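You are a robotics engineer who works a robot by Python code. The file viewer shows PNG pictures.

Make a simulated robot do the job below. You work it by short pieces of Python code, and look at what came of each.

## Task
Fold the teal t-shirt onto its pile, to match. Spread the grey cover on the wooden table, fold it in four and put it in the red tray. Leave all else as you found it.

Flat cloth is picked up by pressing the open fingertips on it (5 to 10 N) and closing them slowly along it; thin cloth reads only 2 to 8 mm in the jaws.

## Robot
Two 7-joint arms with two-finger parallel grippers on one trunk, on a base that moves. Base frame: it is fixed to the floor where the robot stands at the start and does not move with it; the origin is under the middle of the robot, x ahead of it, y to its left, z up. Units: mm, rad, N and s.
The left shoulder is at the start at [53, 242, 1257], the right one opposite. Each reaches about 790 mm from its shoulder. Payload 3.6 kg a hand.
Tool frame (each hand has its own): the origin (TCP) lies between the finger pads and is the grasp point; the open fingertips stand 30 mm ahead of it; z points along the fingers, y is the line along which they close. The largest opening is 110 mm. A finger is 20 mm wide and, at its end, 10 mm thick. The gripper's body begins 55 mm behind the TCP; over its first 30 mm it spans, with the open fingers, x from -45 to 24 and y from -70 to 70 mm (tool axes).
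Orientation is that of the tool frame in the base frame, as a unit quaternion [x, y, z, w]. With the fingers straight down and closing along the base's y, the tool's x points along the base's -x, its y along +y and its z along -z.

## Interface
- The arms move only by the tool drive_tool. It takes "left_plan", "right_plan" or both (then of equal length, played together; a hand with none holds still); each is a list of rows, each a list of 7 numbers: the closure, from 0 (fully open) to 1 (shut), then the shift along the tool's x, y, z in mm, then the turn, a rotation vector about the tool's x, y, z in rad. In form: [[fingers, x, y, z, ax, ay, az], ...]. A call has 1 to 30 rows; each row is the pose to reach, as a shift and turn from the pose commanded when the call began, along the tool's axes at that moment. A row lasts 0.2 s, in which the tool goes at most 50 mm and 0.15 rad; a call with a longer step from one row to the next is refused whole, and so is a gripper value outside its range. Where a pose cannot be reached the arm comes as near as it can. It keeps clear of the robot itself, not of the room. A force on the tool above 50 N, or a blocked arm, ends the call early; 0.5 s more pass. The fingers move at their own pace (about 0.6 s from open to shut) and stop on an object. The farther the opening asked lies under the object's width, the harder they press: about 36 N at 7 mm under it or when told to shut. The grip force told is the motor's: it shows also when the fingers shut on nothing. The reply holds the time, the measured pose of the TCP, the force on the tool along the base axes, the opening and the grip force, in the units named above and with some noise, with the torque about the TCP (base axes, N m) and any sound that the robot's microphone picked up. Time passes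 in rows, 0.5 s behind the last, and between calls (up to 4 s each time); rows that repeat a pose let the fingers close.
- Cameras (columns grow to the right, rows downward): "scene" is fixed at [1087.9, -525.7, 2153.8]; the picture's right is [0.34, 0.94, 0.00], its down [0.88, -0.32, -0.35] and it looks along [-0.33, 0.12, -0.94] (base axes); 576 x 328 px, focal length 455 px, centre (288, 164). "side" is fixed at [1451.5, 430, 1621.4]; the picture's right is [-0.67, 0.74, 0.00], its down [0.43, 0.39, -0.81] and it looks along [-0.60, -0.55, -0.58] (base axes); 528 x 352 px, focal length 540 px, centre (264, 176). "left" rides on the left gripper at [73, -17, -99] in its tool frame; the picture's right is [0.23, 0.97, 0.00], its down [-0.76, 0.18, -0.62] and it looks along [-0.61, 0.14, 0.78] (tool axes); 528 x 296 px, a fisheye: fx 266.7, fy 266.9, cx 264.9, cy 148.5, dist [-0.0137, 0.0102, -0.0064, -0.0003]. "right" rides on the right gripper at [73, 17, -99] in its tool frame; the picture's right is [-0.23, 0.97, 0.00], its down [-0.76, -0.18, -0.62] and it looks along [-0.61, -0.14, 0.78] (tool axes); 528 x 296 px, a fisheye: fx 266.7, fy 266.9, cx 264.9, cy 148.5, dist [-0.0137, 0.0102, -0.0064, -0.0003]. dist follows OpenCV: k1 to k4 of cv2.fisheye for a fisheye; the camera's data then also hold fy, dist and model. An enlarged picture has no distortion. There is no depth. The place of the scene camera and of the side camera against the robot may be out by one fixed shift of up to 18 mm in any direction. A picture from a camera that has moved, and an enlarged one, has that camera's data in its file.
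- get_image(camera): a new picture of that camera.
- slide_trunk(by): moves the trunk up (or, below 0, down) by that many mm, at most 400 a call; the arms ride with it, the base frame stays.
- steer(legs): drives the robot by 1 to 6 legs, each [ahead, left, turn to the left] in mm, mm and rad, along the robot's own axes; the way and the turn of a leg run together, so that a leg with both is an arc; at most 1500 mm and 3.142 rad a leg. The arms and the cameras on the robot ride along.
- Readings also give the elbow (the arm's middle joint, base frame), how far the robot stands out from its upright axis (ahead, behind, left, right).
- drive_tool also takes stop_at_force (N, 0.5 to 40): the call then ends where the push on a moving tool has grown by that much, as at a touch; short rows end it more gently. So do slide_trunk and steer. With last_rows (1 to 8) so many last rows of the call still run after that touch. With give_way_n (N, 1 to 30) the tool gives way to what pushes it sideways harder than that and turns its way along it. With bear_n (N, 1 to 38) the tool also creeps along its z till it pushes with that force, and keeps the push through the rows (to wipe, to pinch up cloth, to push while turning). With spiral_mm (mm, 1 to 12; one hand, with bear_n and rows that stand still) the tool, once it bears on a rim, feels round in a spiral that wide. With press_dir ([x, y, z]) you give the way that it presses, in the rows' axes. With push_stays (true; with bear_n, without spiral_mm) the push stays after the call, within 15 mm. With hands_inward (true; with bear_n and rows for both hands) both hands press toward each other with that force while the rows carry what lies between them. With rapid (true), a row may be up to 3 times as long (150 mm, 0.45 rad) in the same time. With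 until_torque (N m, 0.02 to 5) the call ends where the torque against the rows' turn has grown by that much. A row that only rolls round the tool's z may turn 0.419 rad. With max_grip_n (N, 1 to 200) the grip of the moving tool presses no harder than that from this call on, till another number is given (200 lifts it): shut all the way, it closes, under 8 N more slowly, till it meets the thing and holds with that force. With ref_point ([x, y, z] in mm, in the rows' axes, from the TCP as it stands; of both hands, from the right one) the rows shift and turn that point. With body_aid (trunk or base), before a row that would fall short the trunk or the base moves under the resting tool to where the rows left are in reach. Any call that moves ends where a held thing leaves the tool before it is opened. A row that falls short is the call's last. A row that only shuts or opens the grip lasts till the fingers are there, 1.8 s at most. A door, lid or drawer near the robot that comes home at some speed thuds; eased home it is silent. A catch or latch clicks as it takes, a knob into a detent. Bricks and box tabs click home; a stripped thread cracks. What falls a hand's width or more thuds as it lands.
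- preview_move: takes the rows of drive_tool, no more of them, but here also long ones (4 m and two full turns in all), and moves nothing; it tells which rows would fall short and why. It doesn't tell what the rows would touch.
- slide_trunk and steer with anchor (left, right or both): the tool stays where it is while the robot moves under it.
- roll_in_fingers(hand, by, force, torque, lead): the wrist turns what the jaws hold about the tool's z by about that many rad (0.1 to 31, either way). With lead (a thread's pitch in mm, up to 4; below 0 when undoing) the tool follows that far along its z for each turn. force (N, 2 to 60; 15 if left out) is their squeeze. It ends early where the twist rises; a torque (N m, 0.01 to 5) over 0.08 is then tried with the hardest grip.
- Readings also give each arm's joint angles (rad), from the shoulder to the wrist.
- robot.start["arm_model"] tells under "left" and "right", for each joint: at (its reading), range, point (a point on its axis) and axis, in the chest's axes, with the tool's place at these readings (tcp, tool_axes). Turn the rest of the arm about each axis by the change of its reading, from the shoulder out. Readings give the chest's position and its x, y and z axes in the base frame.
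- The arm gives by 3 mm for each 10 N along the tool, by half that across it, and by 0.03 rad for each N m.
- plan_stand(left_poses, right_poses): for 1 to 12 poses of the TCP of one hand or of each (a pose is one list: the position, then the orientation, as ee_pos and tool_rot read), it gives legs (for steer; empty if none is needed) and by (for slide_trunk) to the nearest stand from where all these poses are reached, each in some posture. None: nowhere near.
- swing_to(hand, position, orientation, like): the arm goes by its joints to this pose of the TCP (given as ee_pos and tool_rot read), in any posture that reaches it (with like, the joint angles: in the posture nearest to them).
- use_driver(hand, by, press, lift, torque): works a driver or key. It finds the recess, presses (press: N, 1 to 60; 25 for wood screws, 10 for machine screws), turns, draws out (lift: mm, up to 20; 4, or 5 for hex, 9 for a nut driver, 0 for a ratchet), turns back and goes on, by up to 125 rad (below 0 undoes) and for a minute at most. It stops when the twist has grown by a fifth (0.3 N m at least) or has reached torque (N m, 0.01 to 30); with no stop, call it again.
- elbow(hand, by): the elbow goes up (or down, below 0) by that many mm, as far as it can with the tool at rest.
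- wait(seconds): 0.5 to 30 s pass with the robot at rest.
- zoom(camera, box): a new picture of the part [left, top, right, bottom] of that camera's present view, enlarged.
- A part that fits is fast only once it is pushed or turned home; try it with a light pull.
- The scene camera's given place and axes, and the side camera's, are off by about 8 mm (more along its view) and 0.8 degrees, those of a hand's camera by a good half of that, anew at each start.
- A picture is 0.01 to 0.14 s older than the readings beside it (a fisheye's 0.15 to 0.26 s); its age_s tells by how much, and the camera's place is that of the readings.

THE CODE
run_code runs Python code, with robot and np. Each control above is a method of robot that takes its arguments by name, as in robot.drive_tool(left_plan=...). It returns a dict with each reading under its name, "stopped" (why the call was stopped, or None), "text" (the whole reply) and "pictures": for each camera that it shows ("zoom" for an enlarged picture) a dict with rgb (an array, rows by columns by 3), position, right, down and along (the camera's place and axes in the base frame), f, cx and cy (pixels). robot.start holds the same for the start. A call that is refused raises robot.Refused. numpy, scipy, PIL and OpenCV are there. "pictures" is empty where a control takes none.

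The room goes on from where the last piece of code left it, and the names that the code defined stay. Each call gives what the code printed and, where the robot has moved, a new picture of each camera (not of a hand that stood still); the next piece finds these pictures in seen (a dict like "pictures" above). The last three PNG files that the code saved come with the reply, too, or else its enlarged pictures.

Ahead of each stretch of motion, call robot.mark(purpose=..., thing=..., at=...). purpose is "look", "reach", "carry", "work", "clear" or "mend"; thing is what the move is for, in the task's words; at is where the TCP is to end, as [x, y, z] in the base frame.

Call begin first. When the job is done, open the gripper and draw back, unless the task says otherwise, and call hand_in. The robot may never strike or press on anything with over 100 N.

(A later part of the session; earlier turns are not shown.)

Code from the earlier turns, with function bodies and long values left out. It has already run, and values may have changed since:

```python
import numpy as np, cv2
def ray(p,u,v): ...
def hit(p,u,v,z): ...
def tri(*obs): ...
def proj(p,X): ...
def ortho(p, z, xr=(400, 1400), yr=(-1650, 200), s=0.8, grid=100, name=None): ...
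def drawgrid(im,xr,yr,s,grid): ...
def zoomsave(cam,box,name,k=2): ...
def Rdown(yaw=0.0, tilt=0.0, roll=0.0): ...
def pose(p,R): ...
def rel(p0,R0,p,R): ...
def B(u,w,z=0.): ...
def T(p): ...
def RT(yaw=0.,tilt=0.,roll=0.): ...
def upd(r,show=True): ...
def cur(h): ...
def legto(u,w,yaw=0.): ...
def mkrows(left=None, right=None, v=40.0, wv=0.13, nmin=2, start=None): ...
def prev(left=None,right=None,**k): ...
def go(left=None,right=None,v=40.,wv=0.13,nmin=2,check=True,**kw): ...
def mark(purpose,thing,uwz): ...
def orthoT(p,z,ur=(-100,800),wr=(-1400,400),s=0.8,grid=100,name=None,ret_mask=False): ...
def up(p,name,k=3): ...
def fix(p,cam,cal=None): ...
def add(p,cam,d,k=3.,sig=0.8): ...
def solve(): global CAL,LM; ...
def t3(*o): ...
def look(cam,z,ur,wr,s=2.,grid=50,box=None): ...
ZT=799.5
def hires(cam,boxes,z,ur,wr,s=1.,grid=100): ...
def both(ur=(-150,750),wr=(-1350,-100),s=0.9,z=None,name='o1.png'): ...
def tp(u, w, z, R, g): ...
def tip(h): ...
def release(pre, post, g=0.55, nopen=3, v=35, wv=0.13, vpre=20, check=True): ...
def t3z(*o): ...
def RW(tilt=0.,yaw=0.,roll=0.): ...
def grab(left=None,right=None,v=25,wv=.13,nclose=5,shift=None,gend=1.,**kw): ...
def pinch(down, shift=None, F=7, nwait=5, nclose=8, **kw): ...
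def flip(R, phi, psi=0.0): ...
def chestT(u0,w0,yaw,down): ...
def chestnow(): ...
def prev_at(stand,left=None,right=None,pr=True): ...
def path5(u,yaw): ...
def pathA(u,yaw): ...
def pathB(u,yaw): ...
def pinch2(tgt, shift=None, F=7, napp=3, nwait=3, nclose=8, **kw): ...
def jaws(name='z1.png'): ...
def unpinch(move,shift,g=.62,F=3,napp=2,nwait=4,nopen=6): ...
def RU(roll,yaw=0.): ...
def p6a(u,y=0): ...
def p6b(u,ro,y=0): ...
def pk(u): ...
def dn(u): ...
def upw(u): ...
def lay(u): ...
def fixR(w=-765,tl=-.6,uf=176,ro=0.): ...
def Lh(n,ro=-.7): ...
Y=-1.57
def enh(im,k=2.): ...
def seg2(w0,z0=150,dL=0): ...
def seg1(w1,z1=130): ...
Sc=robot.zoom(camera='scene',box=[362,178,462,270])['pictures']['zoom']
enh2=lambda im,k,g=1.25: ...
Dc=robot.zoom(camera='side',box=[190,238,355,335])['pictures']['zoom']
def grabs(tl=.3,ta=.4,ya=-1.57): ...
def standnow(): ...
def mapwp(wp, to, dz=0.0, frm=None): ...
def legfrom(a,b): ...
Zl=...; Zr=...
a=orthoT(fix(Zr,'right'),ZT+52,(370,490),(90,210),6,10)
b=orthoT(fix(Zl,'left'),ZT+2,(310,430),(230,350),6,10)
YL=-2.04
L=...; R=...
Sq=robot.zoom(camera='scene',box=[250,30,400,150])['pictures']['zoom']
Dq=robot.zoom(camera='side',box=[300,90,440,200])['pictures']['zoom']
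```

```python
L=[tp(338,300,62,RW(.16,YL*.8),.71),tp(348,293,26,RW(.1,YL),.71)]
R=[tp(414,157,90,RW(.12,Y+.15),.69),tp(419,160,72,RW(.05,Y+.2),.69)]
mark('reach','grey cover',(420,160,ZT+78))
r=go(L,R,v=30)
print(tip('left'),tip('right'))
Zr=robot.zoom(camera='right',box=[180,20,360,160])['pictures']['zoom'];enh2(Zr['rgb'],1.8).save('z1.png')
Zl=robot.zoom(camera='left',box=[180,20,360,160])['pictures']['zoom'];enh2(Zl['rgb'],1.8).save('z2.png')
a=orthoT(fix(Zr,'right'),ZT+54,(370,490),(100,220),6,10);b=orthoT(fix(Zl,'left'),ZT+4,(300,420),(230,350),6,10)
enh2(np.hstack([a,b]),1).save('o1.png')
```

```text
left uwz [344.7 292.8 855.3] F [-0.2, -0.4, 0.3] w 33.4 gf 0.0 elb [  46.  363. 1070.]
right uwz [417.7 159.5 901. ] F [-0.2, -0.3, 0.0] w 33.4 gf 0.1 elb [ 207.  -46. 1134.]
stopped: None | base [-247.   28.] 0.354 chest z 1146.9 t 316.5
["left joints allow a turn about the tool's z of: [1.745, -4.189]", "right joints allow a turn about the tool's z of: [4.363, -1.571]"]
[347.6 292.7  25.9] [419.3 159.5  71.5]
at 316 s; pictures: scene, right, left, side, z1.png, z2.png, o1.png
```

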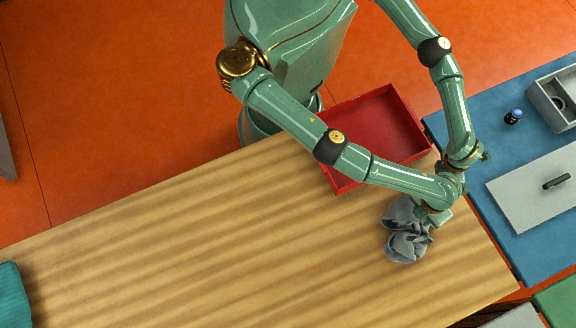

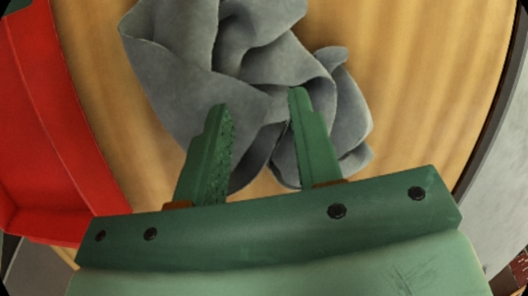

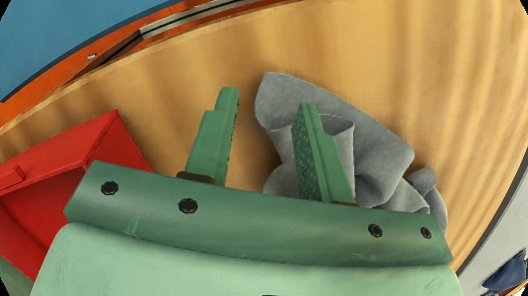

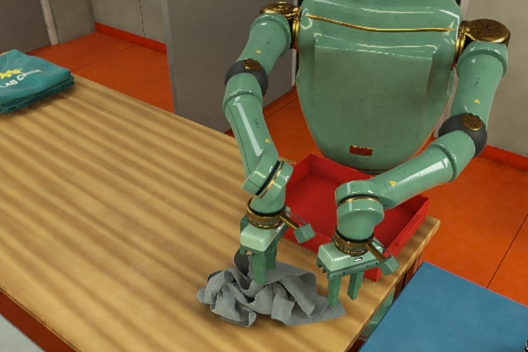

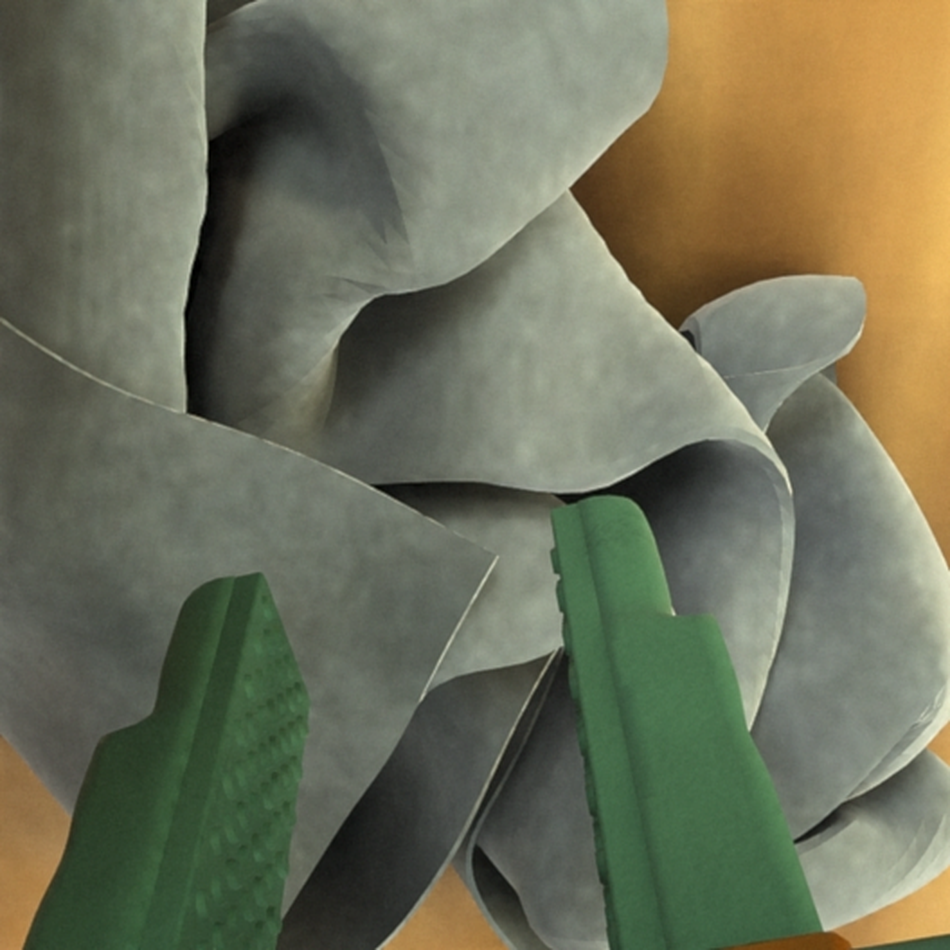

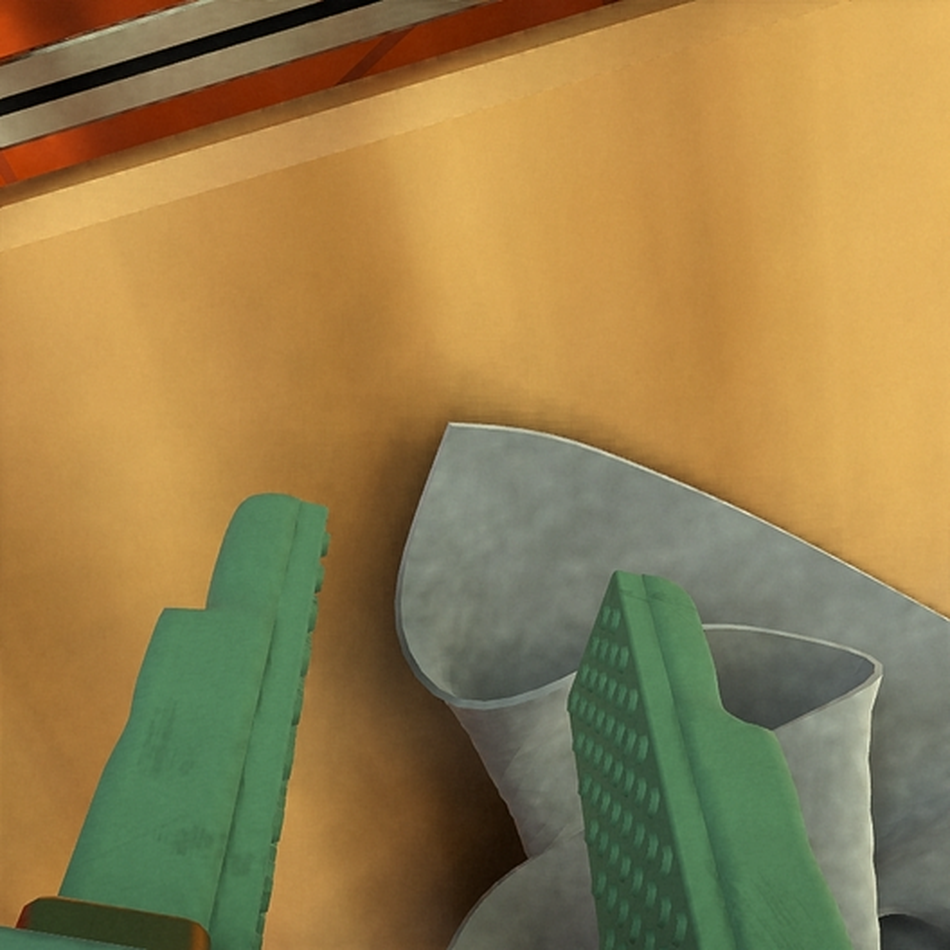

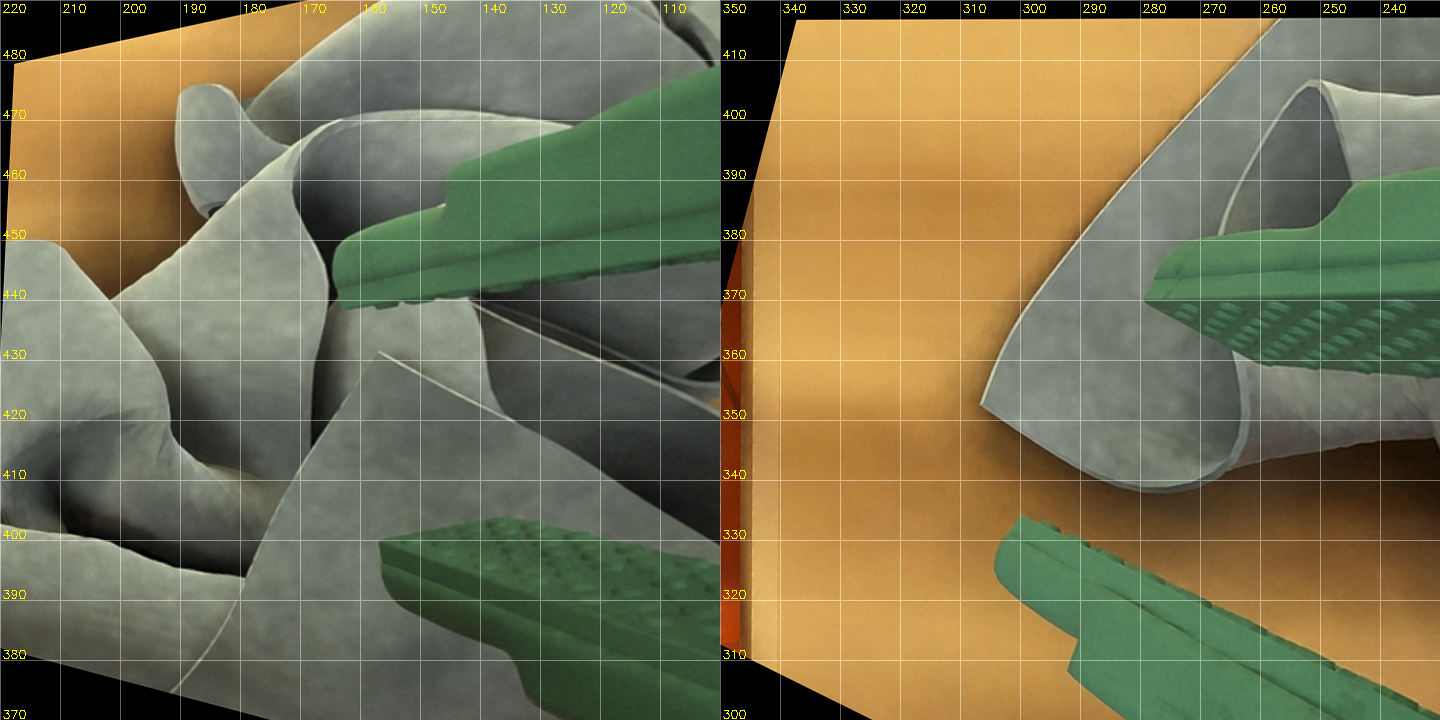

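```python
mark('reach','grey cover',(408,157,ZT+78))
r=grab(right=[tp(420,160,48.5,RW(.05,Y+.2),.69)],v=12,nclose=5,shift={'right':(-12.5,-2.5,0)})
mark('reach','grey cover',(358,288,ZT+29))
r=pinch2({'left':(351,293,1)},{'left':(10,-5,0)},F=5,napp=3,nwait=2,nclose=6)
print(tip('left'),tip('right'))
Zr=robot.zoom(camera='right',box=[180,20,360,160])['pictures']['zoom'];enh2(Zr['rgb'],1.8).save('z1.png')
Zl=robot.zoom(camera='left',box=[180,20,360,160])['pictures']['zoom'];enh2(Zl['rgb'],1.8).save('z2.png')
Dq=robot.zoom(camera='side',box=[215,245,365,340])['pictures']['zoom'];enh2(Dq['rgb'],2.4).save('z3.png')
```

```text
left uwz [344.7 293.  855.4] F [-0.1, -0.2, 0.3] w 33.4 gf 0.1 elb [  46.  363. 1070.]
right uwz [405.8 158.4 877.7] F [-0.1, -0.2, -0.2] w 1.7 gf 35.7 elb [ 211.  -57. 1125.]
stopped: None | base [-247.   28.] 0.354 chest z 1146.9 t 318.3
["right joints allow a turn about the tool's z of: [4.363, -1.745]"]
left uwz [358.1 288.2 828.2] F [-1.7, 0.2, 5.3] w 1.9 gf 36.0 elb [  55.  312. 1070.]
right uwz [405.1 158.  878.3] F [-0.1, -0.4, 0.0] w 1.7 gf 36.3 elb [ 212.  -58. 1125.]
stopped: None | base [-247.   28.] 0.354 chest z 1146.9 t 320.9
["left joints allow a turn about the tool's z of: [1.571, -4.538]"]
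[361.  288.2  -1.2] [406.6 157.9  48.8]
at 321 s; pictures: scene, right, left, side, z1.png, z2.png, z3.png
```

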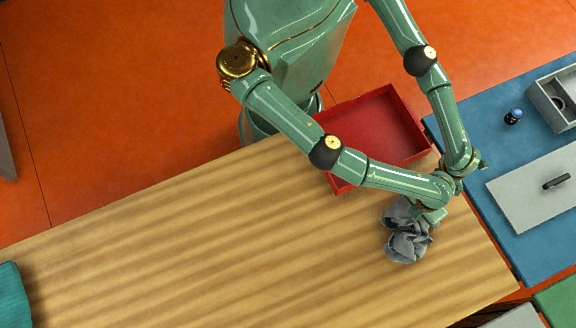

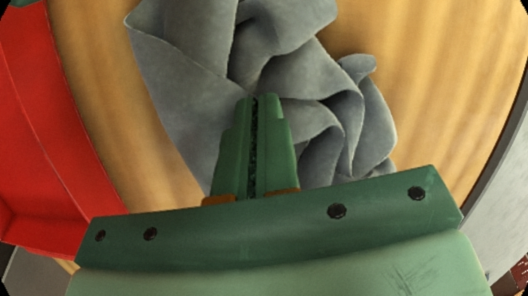

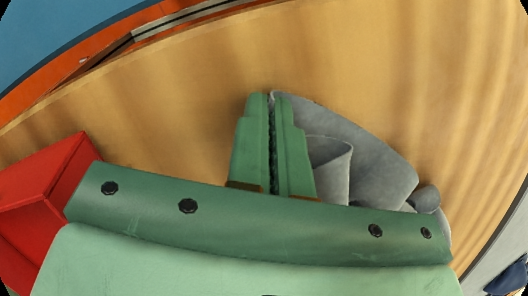

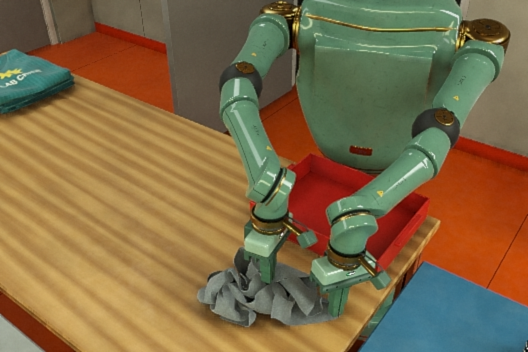

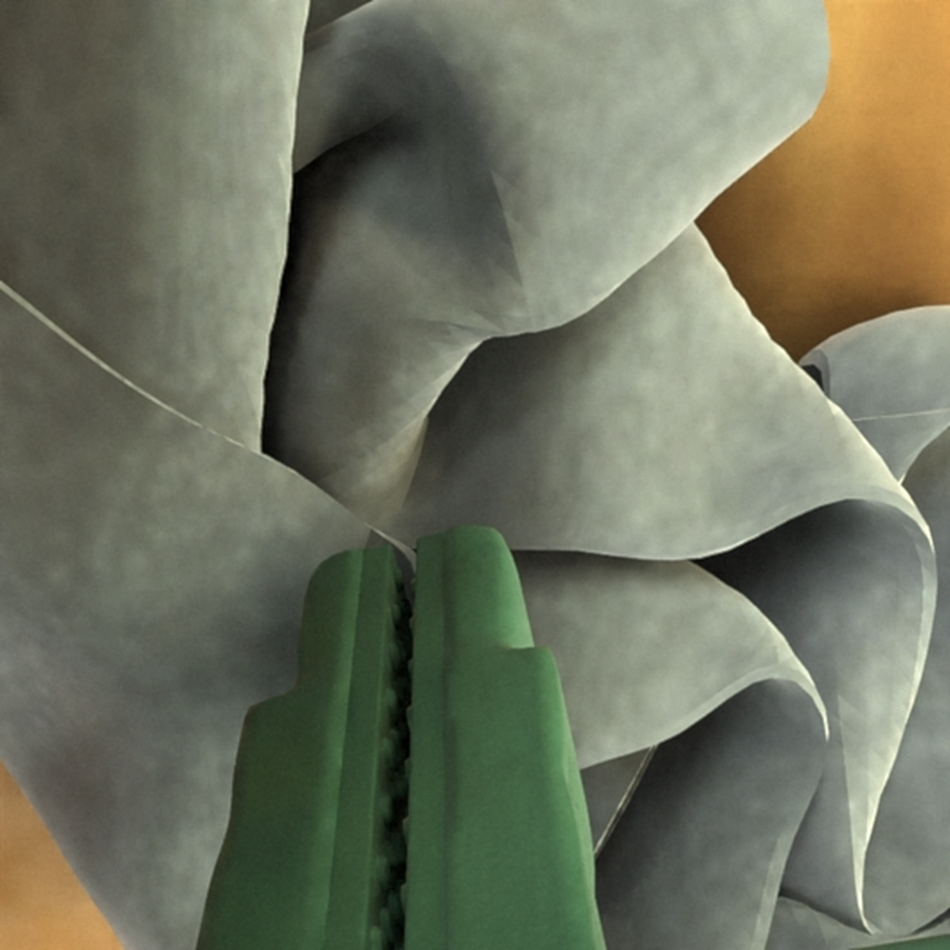

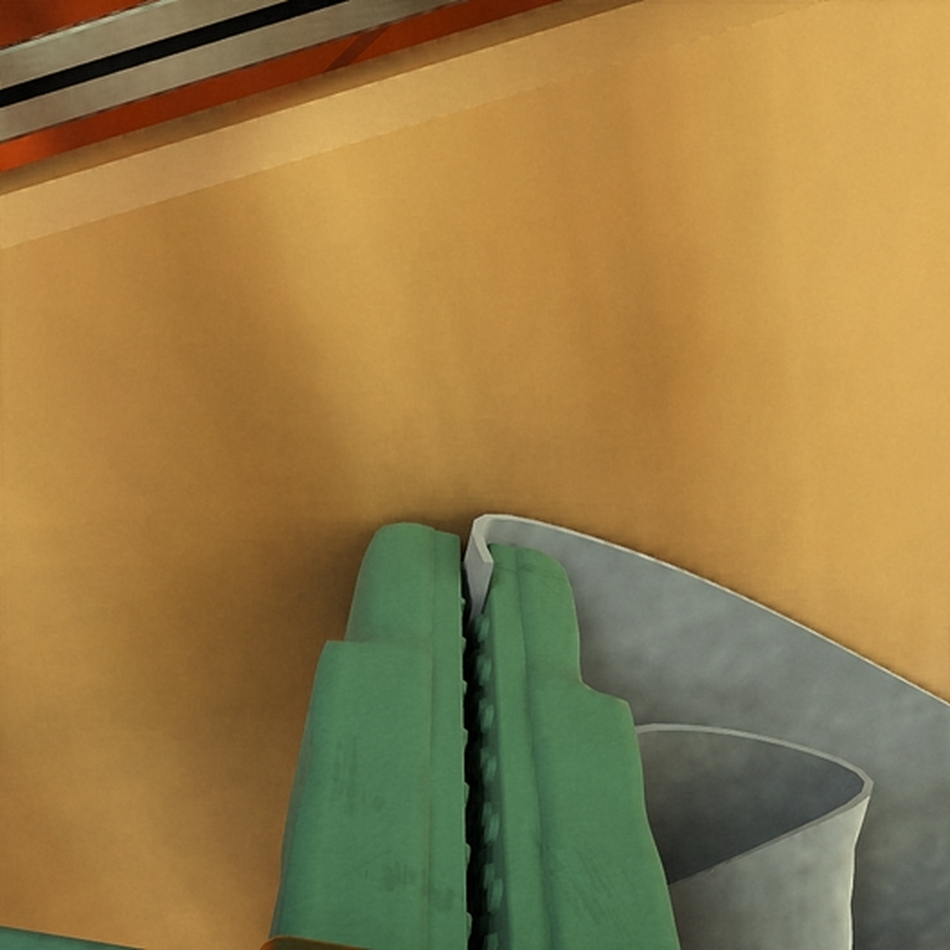

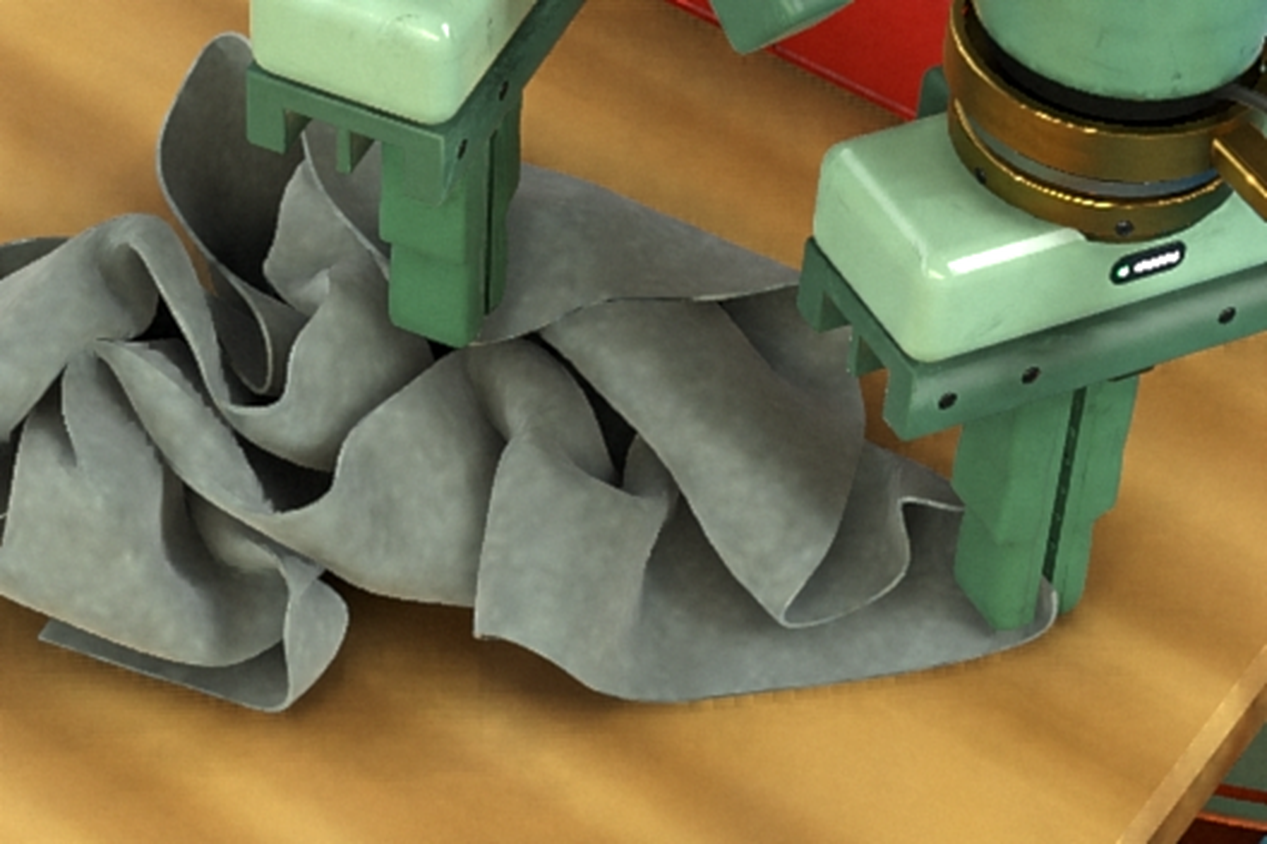

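```python
L=[tp(364,292,70,RW(.2,-1.9),1),tp(372,298,190,RW(.35,-1.65),1),tp(375,300,300,RW(.5,Y),1)]
R=[tp(395,135,130,RW(.15,-1.42),1),tp(380,65,215,RW(.35,-1.53),1),tp(375,15,300,RW(.5,Y),1)]
if prev(L,R,v=35):
    mark('work','grey cover',(360,300,ZT+326))
    r=go(L,R,v=35)
    print(tip('left'),tip('right'))
    Dq=robot.zoom(camera='side',box=[130,90,430,340])['pictures']['zoom'];enh2(Dq['rgb'],2.4).save('z3.png')
```

```text
10 rows: every row is in reach
left uwz [ 361.3  300.1 1124.5] F [0.0, 0.0, 0.0] w 1.9 gf 35.8 elb [  30.  423. 1186.]
right uwz [ 362.3   14.2 1125.5] F [0.0, -0.2, -0.7] w 1.7 gf 36.0 elb [ 183. -262. 1283.]
stopped: None | base [-247.   28.] 0.354 chest z 1146.7 t 323.4
["left joints allow a turn about the tool's z of: [2.618, -3.491]", "right joints allow a turn about the tool's z of: [4.189, -2.269]"]
[375.6 300.1 298.6] [376.6  14.2 299.6]
at 324 s; pictures: scene, right, left, side, z3.png
```

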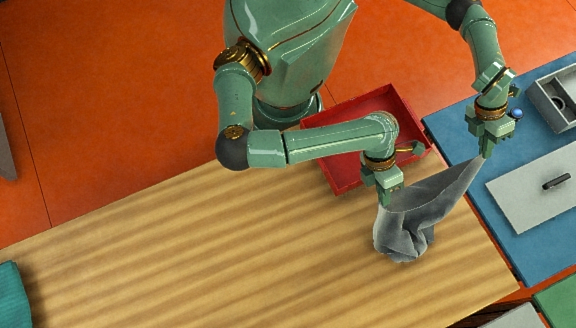

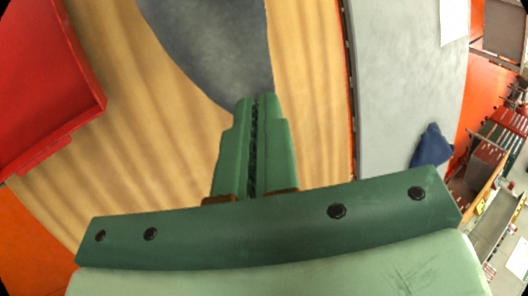

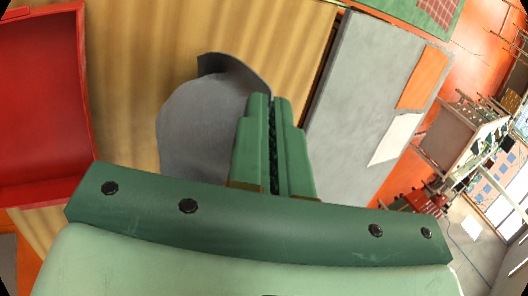

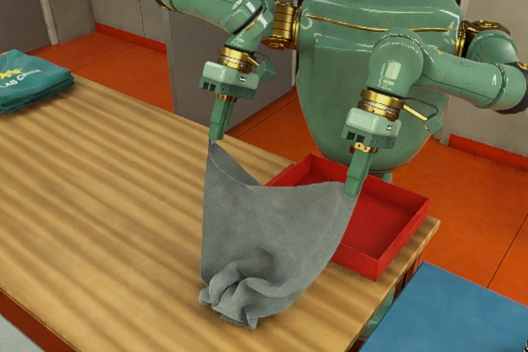

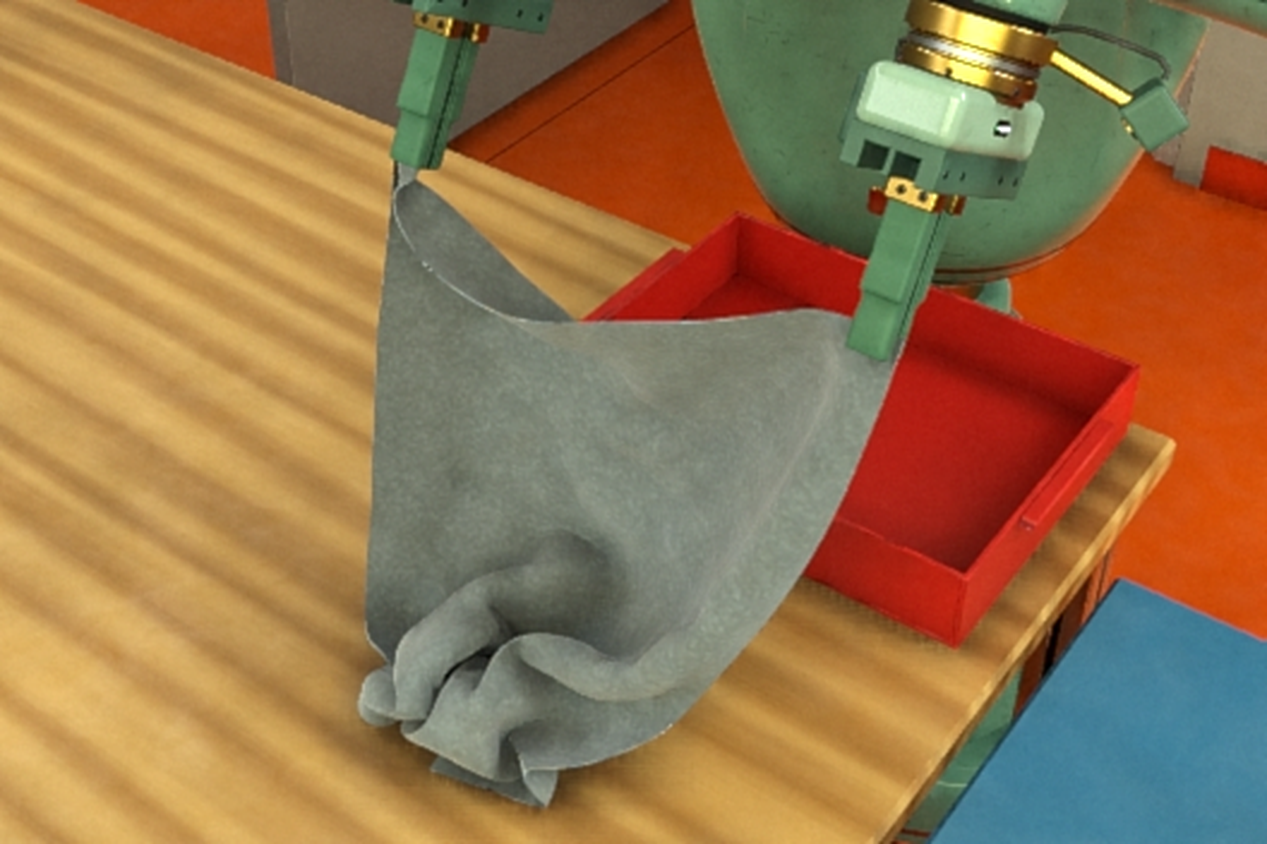

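```python
Sq=robot.zoom(camera='scene',box=[360,140,510,275])['pictures']['zoom'];enh2(Sq['rgb'],2.4).save('z1.png')
Dq=robot.zoom(camera='side',box=[195,120,375,240])['pictures']['zoom'];enh2(Dq['rgb'],2.4).save('z2.png')
```

```text
at 325 s; pictures: z1.png, z2.png
```

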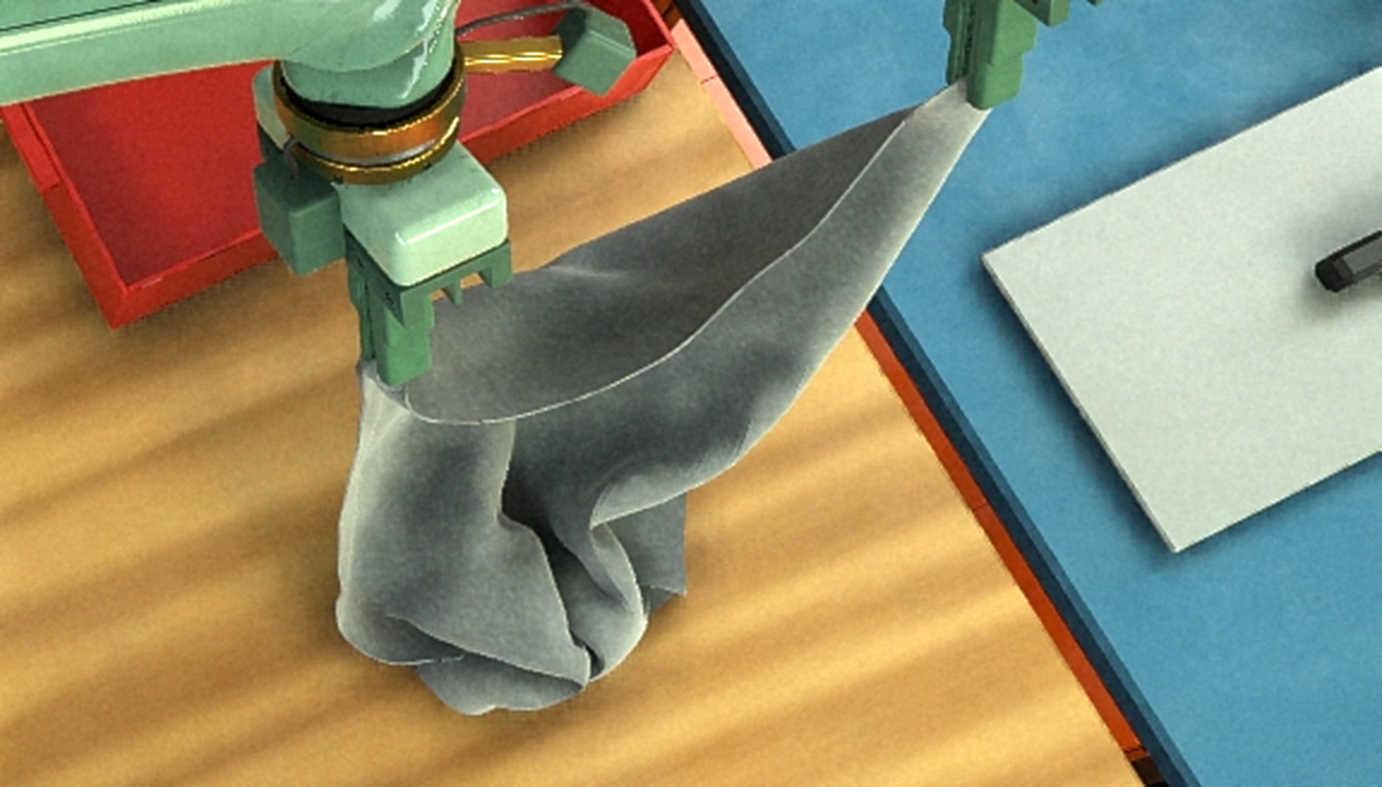

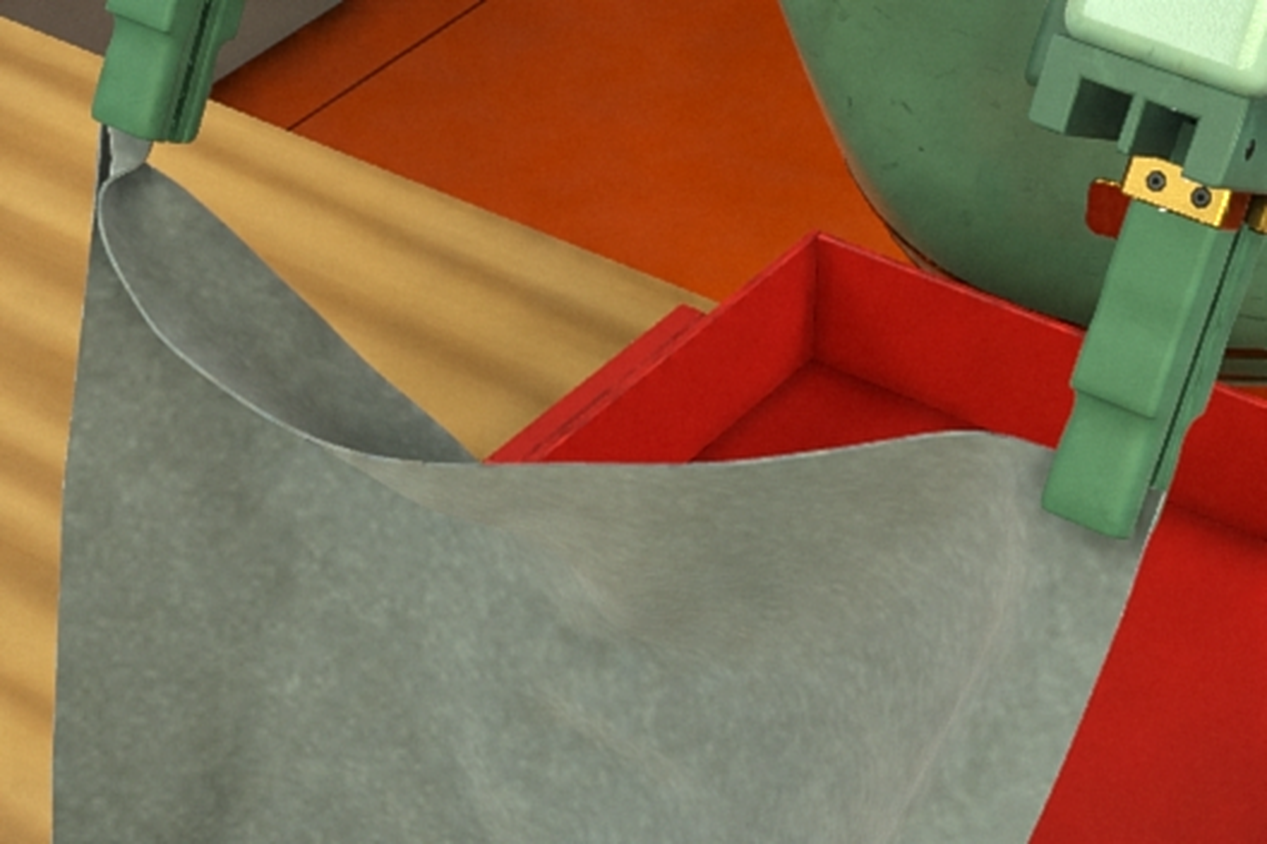

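```python
from scipy.interpolate import splprep,splev
def dens(P,n=300):
    P=np.array(P,float);tck,_=splprep(P.T,s=0,k=2);return np.array(splev(np.linspace(0,1,n),tck)).T
cs=dens([(408,385),(409,405),(430,420),(480,423),(560,404),(660,360),(740,290),(810,235),(870,160),(905,120),(960,85)])
cd=dens([(150,142),(145,165),(105,188),(102,235),(150,325),(230,395),(330,447),(430,462),(600,463),(760,458),(900,438),(980,431),(1052,450)],600)
ps,pd=fix(Sq,'scene'),fix(Dq,'side')
out=[]
for a in cs[::15].tolist()+[cs[-1].tolist()]:
    o1,d1=ray(ps,a[0]/2.4,a[1]/2.4);best=[]
    for b in cd:
        o2,d2=ray(pd,b[0]/2.4,b[1]/2.4);n=np.cross(d1,d2);e=abs((o2-o1)@n)/np.linalg.norm(n)
        t=np.linalg.lstsq(np.c_[d1,-d2],o2-o1,rcond=None)[0];best.append((e,o1+d1*t[0]))
    e,X=min(best,key=lambda x:x[0]);out.append(T(X)-[0,0,ZT]);print(out[-1].round(),round(e,1))
out=np.array(out);print(np.linalg.norm(np.diff(out,axis=0),axis=1).sum())
```

```text
[384.  18. 293.] 0.0
[390.  31. 249.] 0.0
[402.  38. 262.] 0.0
[407.  52. 262.] 0.0
[410.  67. 261.] 0.0
[412.  82. 260.] 0.1
[414.  97. 260.] 0.1
[415. 112. 263.] 0.1
[414. 126. 266.] 0.1
[412. 140. 270.] 0.0
[408. 154. 273.] 0.1
[404. 167. 277.] 0.1
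[401. 181. 281.] 0.1
[399. 194. 286.] 0.1
[395. 208. 290.] 0.2
[390. 221. 294.] 0.2
[383. 234. 298.] 0.1
[377. 246. 303.] 0.1
[372. 259. 308.] 0.0
[369. 273. 311.] 0.1
[369. 286. 314.] 2.9
331.05283549361576
at 325 s; pictures: none, as the robot has not moved
```

```python
L=[tp(380,304,430,RW(.7,Y),1),tp(385,305,550,RW(.9,Y),1)]
R=[tp(380,-2,440,RW(.7,Y),1),tp(385,-6,562,RW(.9,Y),1)]
if prev(L,R,v=40):
    mark('work','grey cover',(362,305,ZT+569))
    r=go(L,R,v=40)
    print(tip('left'),tip('right'))
    Dq=robot.zoom(camera='side',box=[100,0,500,352])['pictures']['zoom'];enh2(Dq['rgb'],2.4).save('z3.png')
    Sq=robot.zoom(camera='scene',box=[330,120,576,310])['pictures']['zoom'];enh2(Sq['rgb'],2.).save('z1.png')
```

```text
8 rows: every row is in reach
left uwz [ 360.7  304.7 1367.6] F [0.2, -0.2, -0.1] w 1.9 gf 35.9 elb [   7.  384. 1297.]
right uwz [ 361.6   -6.5 1380.3] F [0.0, -0.3, -1.0] w 1.7 gf 36.0 elb [ 110. -249. 1378.]
stopped: None | base [-247.   28.] 0.354 chest z 1146.7 t 326.9
["left joints allow a turn about the tool's z of: [2.269, -3.665]", "right joints allow a turn about the tool's z of: [4.363, -1.92]"]
[384.2 304.8 549.5] [385.   -6.5 562.1]
at 328 s; pictures: scene, right, left, side, z3.png, z1.png
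```

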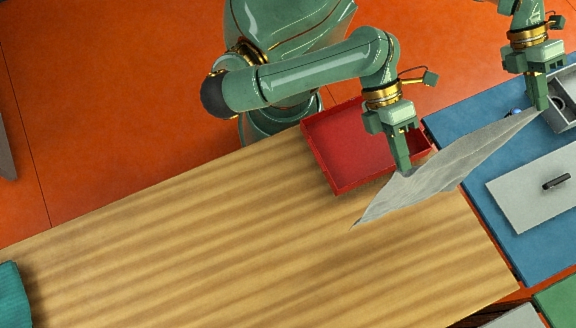

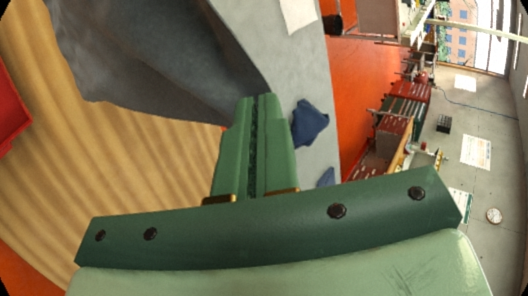

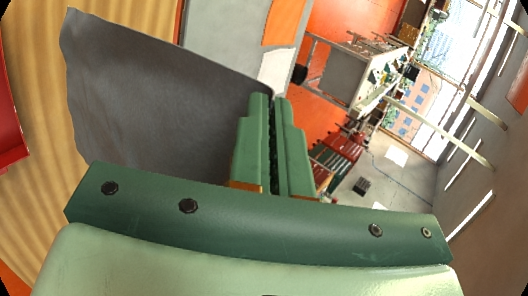

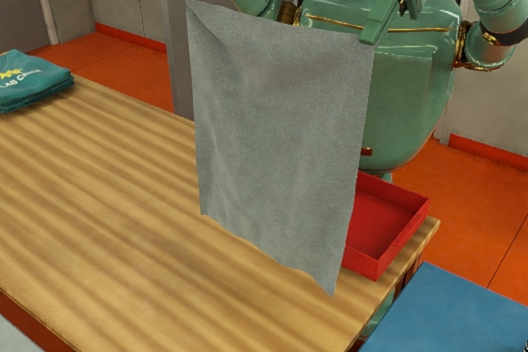

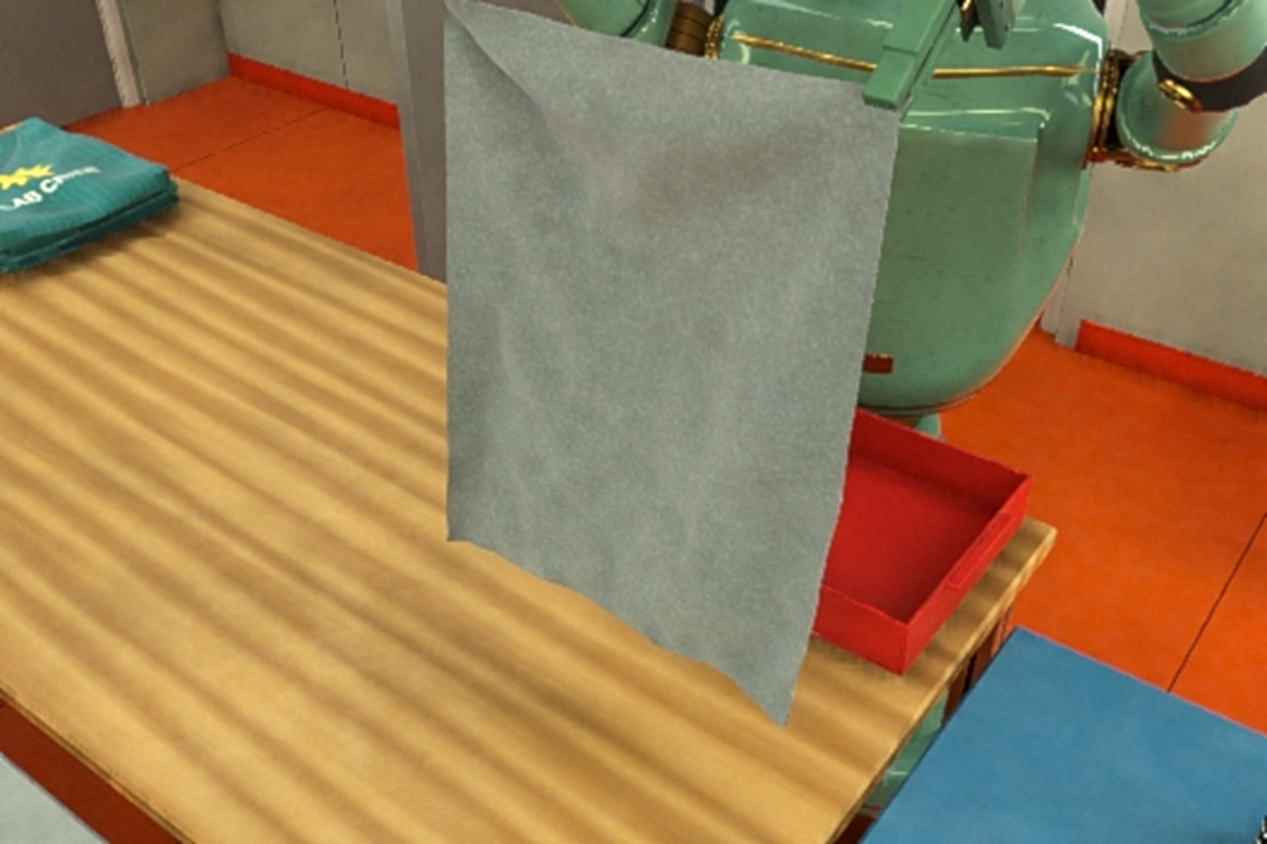

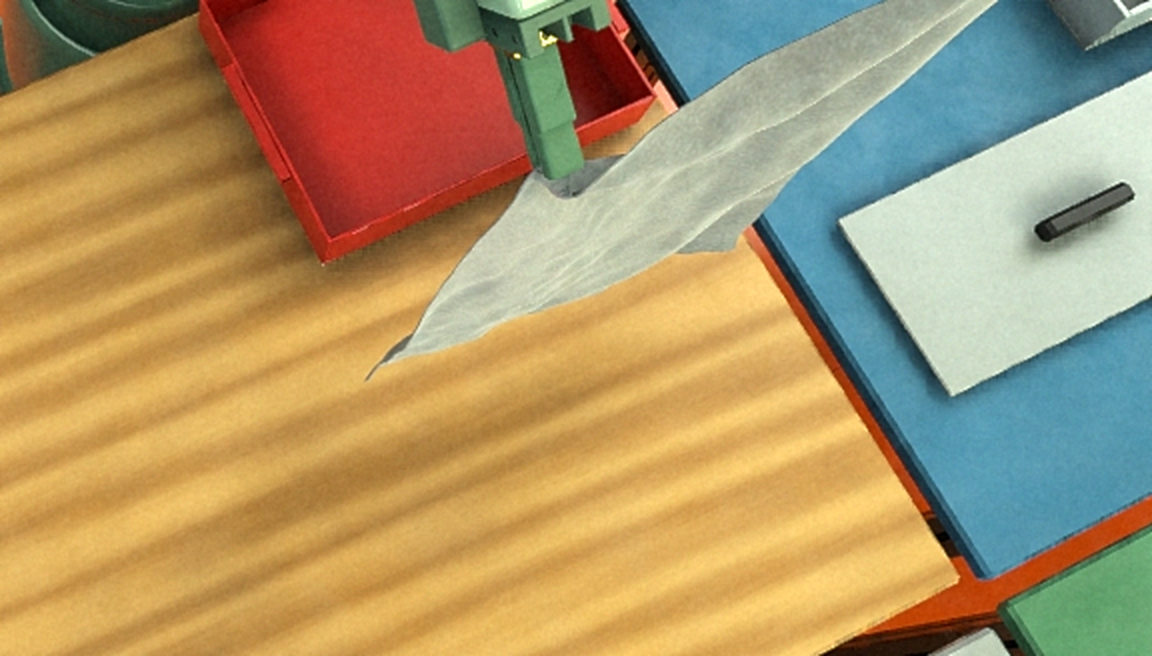

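```python
C_,e=t3z((Sq,'scene',365,381,2.),(Dq,'side',448,540,2.4));D_,e2=t3z((Sq,'scene',735,250,2.),(Dq,'side',786,727,2.4))
print(C_,e,D_,e2,np.linalg.norm(C_-D_),np.linalg.norm(C_-tip('right')),np.linalg.norm(D_-tip('left')))
# option 1 checks: far corners grasp and high start
for down in(170,210):
  for uf in(455,480,500):
    for tl in(0,.15,.3):
        L=[tp(uf-60,-250,80,RW(tl,Y),.7),tp(uf,-250,0,RW(tl,Y),.7)];R=[tp(uf-60,-570,80,RW(tl,Y),.7),tp(uf,-570,0,RW(tl,Y),.7)]
        print(down,uf,tl,prev_at((-235,-410,0,down),L,R,pr=False),end=' | ')
    print()
```

```text
[382. -55.  72.] [19.9, 19.9] [398. 292.  67.] [4.7, 4.7] 347.40466318113806 492.5030558280832 482.86698996721657
170 455 0 True | 170 455 0.15 True | 170 455 0.3 True | 
170 480 0 False | 170 480 0.15 True | 170 480 0.3 True | 
170 500 0 False | 170 500 0.15 True | 170 500 0.3 True | 
210 455 0 True | 210 455 0.15 True | 210 455 0.3 True | 
210 480 0 True | 210 480 0.15 True | 210 480 0.3 True | 
210 500 0 False | 210 500 0.15 True | 210 500 0.3 True |
at 330 s; pictures: scene, side
```

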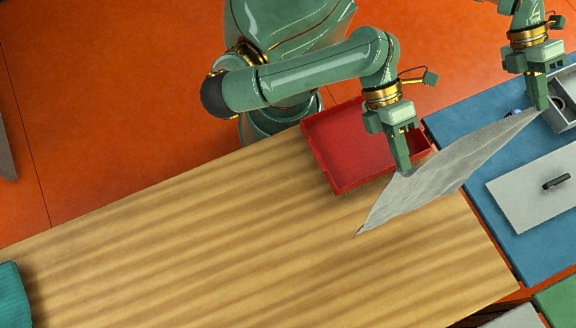

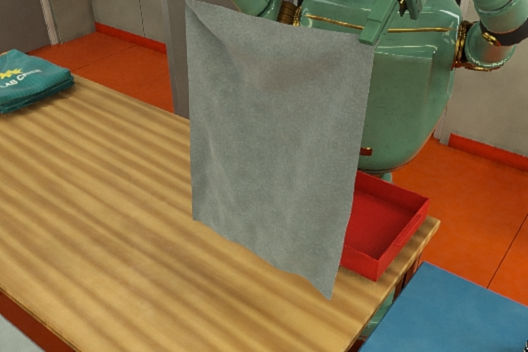

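```python
WC=-345
def lay(te=.4,u0=525,ue=12,sp=156):
    P=[(u0,520,1.0),(u0-60,470,.95),(360,345,.85),(220,195,.7),(95,75,.55),(ue,10,te)]
    L=[tp(u,WC+sp,z-min(10,z*.1),RW(min(t,1) if i<5 else te,Y),1) for i,(u,z,t) in enumerate(P)]
    R=[tp(u,WC-sp,z,RW(min(t,1) if i<5 else te,Y),1) for i,(u,z,t) in enumerate(P)]
    return L,R
for st in[(-238,WC,0,112),(-270,WC,0,112),(-300,WC,0,112),(-270,WC,0,40),(-238,WC,0,20)]:
    for te in(.55,.3):
        print(te,end=' ');prev_at(st,*lay(te))
```

```text
0.55 (-238, -345, 0, 112) left hand would fall short: row 5, 6 (row 5: joint 4 at its end ; short by 168.0 mm and 0.14 rad; the last pose is in reach with the trunk moved by 100.0 mm; )
right hand would fall short: row 5, 6 (row 5: joint 4 at its end (1 is at 
0.3 (-238, -345, 0, 112) left hand would fall short: row 5, 6 (row 5: joint 4 at its end ; short by 168.0 mm and 0.14 rad; the last pose is in reach with the trunk moved by 100.0 mm; )
right hand would fall short: row 5, 6 (row 5: joint 4 at its end (1 is at 
0.55 (-270, -345, 0, 112) left hand would fall short: row 5, 6 (row 5: joint 4 at its end ; short by 112.0 mm and 0.087 rad; the last pose is in reach with the trunk moved by 100.0 mm; )
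right hand would fall short: row 5, 6 (row 5: joint 4 at its end (1 is at
0.3 (-270, -345, 0, 112) left hand would fall short: row 5, 6 (row 5: joint 4 at its end ; short by 112.0 mm and 0.087 rad; the last pose is in reach with the trunk moved by 100.0 mm; )
right hand would fall short: row 5, 6 (row 5: joint 4 at its end (1 is at
0.55 (-300, -345, 0, 112) left hand would fall short: row 1, 5, 6 (row 1: the arm is stretched; short by 57.0 mm and 0.122 rad; the last pose is in reach with the trunk moved by 50.0 mm; )
right hand would fall short: row 1, 5, 6 (row 1: the arm is stretched; short by 41.0 mm and 0
0.3 (-300, -345, 0, 112) left hand would fall short: row 1, 5, 6 (row 1: the arm is stretched; short by 57.0 mm and 0.122 rad; the last pose is in reach with the trunk moved by 50.0 mm; )
right hand would fall short: row 1, 5, 6 (row 1: the arm is stretched; short by 41.0 mm and 0
0.55 (-270, -345, 0, 40) right hand would fall short: row 5, 6 (row 5: joint 3, 5 at its end ; short by 76.0 mm and 0.052 rad; another posture of the arm reaches the last pose; )
0.3 (-270, -345, 0, 40) right hand would fall short: row 5, 6 (row 5: joint 3, 5 at its end ; short by 76.0 mm and 0.052 rad; another posture of the arm reaches the last pose; )
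0.55 (-238, -345, 0, 20) left hand would fall short: row 6 (row 6: the arm would meet the robot's body; short by 10.0 mm and 0.0 rad; the last pose is in reach with the trunk moved by 50.0 mm; )
right hand would fall short: row 5, 6 (row 5: joint 3, 5 at its end (1 is at the shoul
0.3 (-238, -345, 0, 20) right hand would fall short: row 5, 6 (row 5: joint 3, 5 at its end ; short by 128.0 mm and 0.105 rad; another posture of the arm reaches the last pose; )
at 330 s; pictures: scene, side
```

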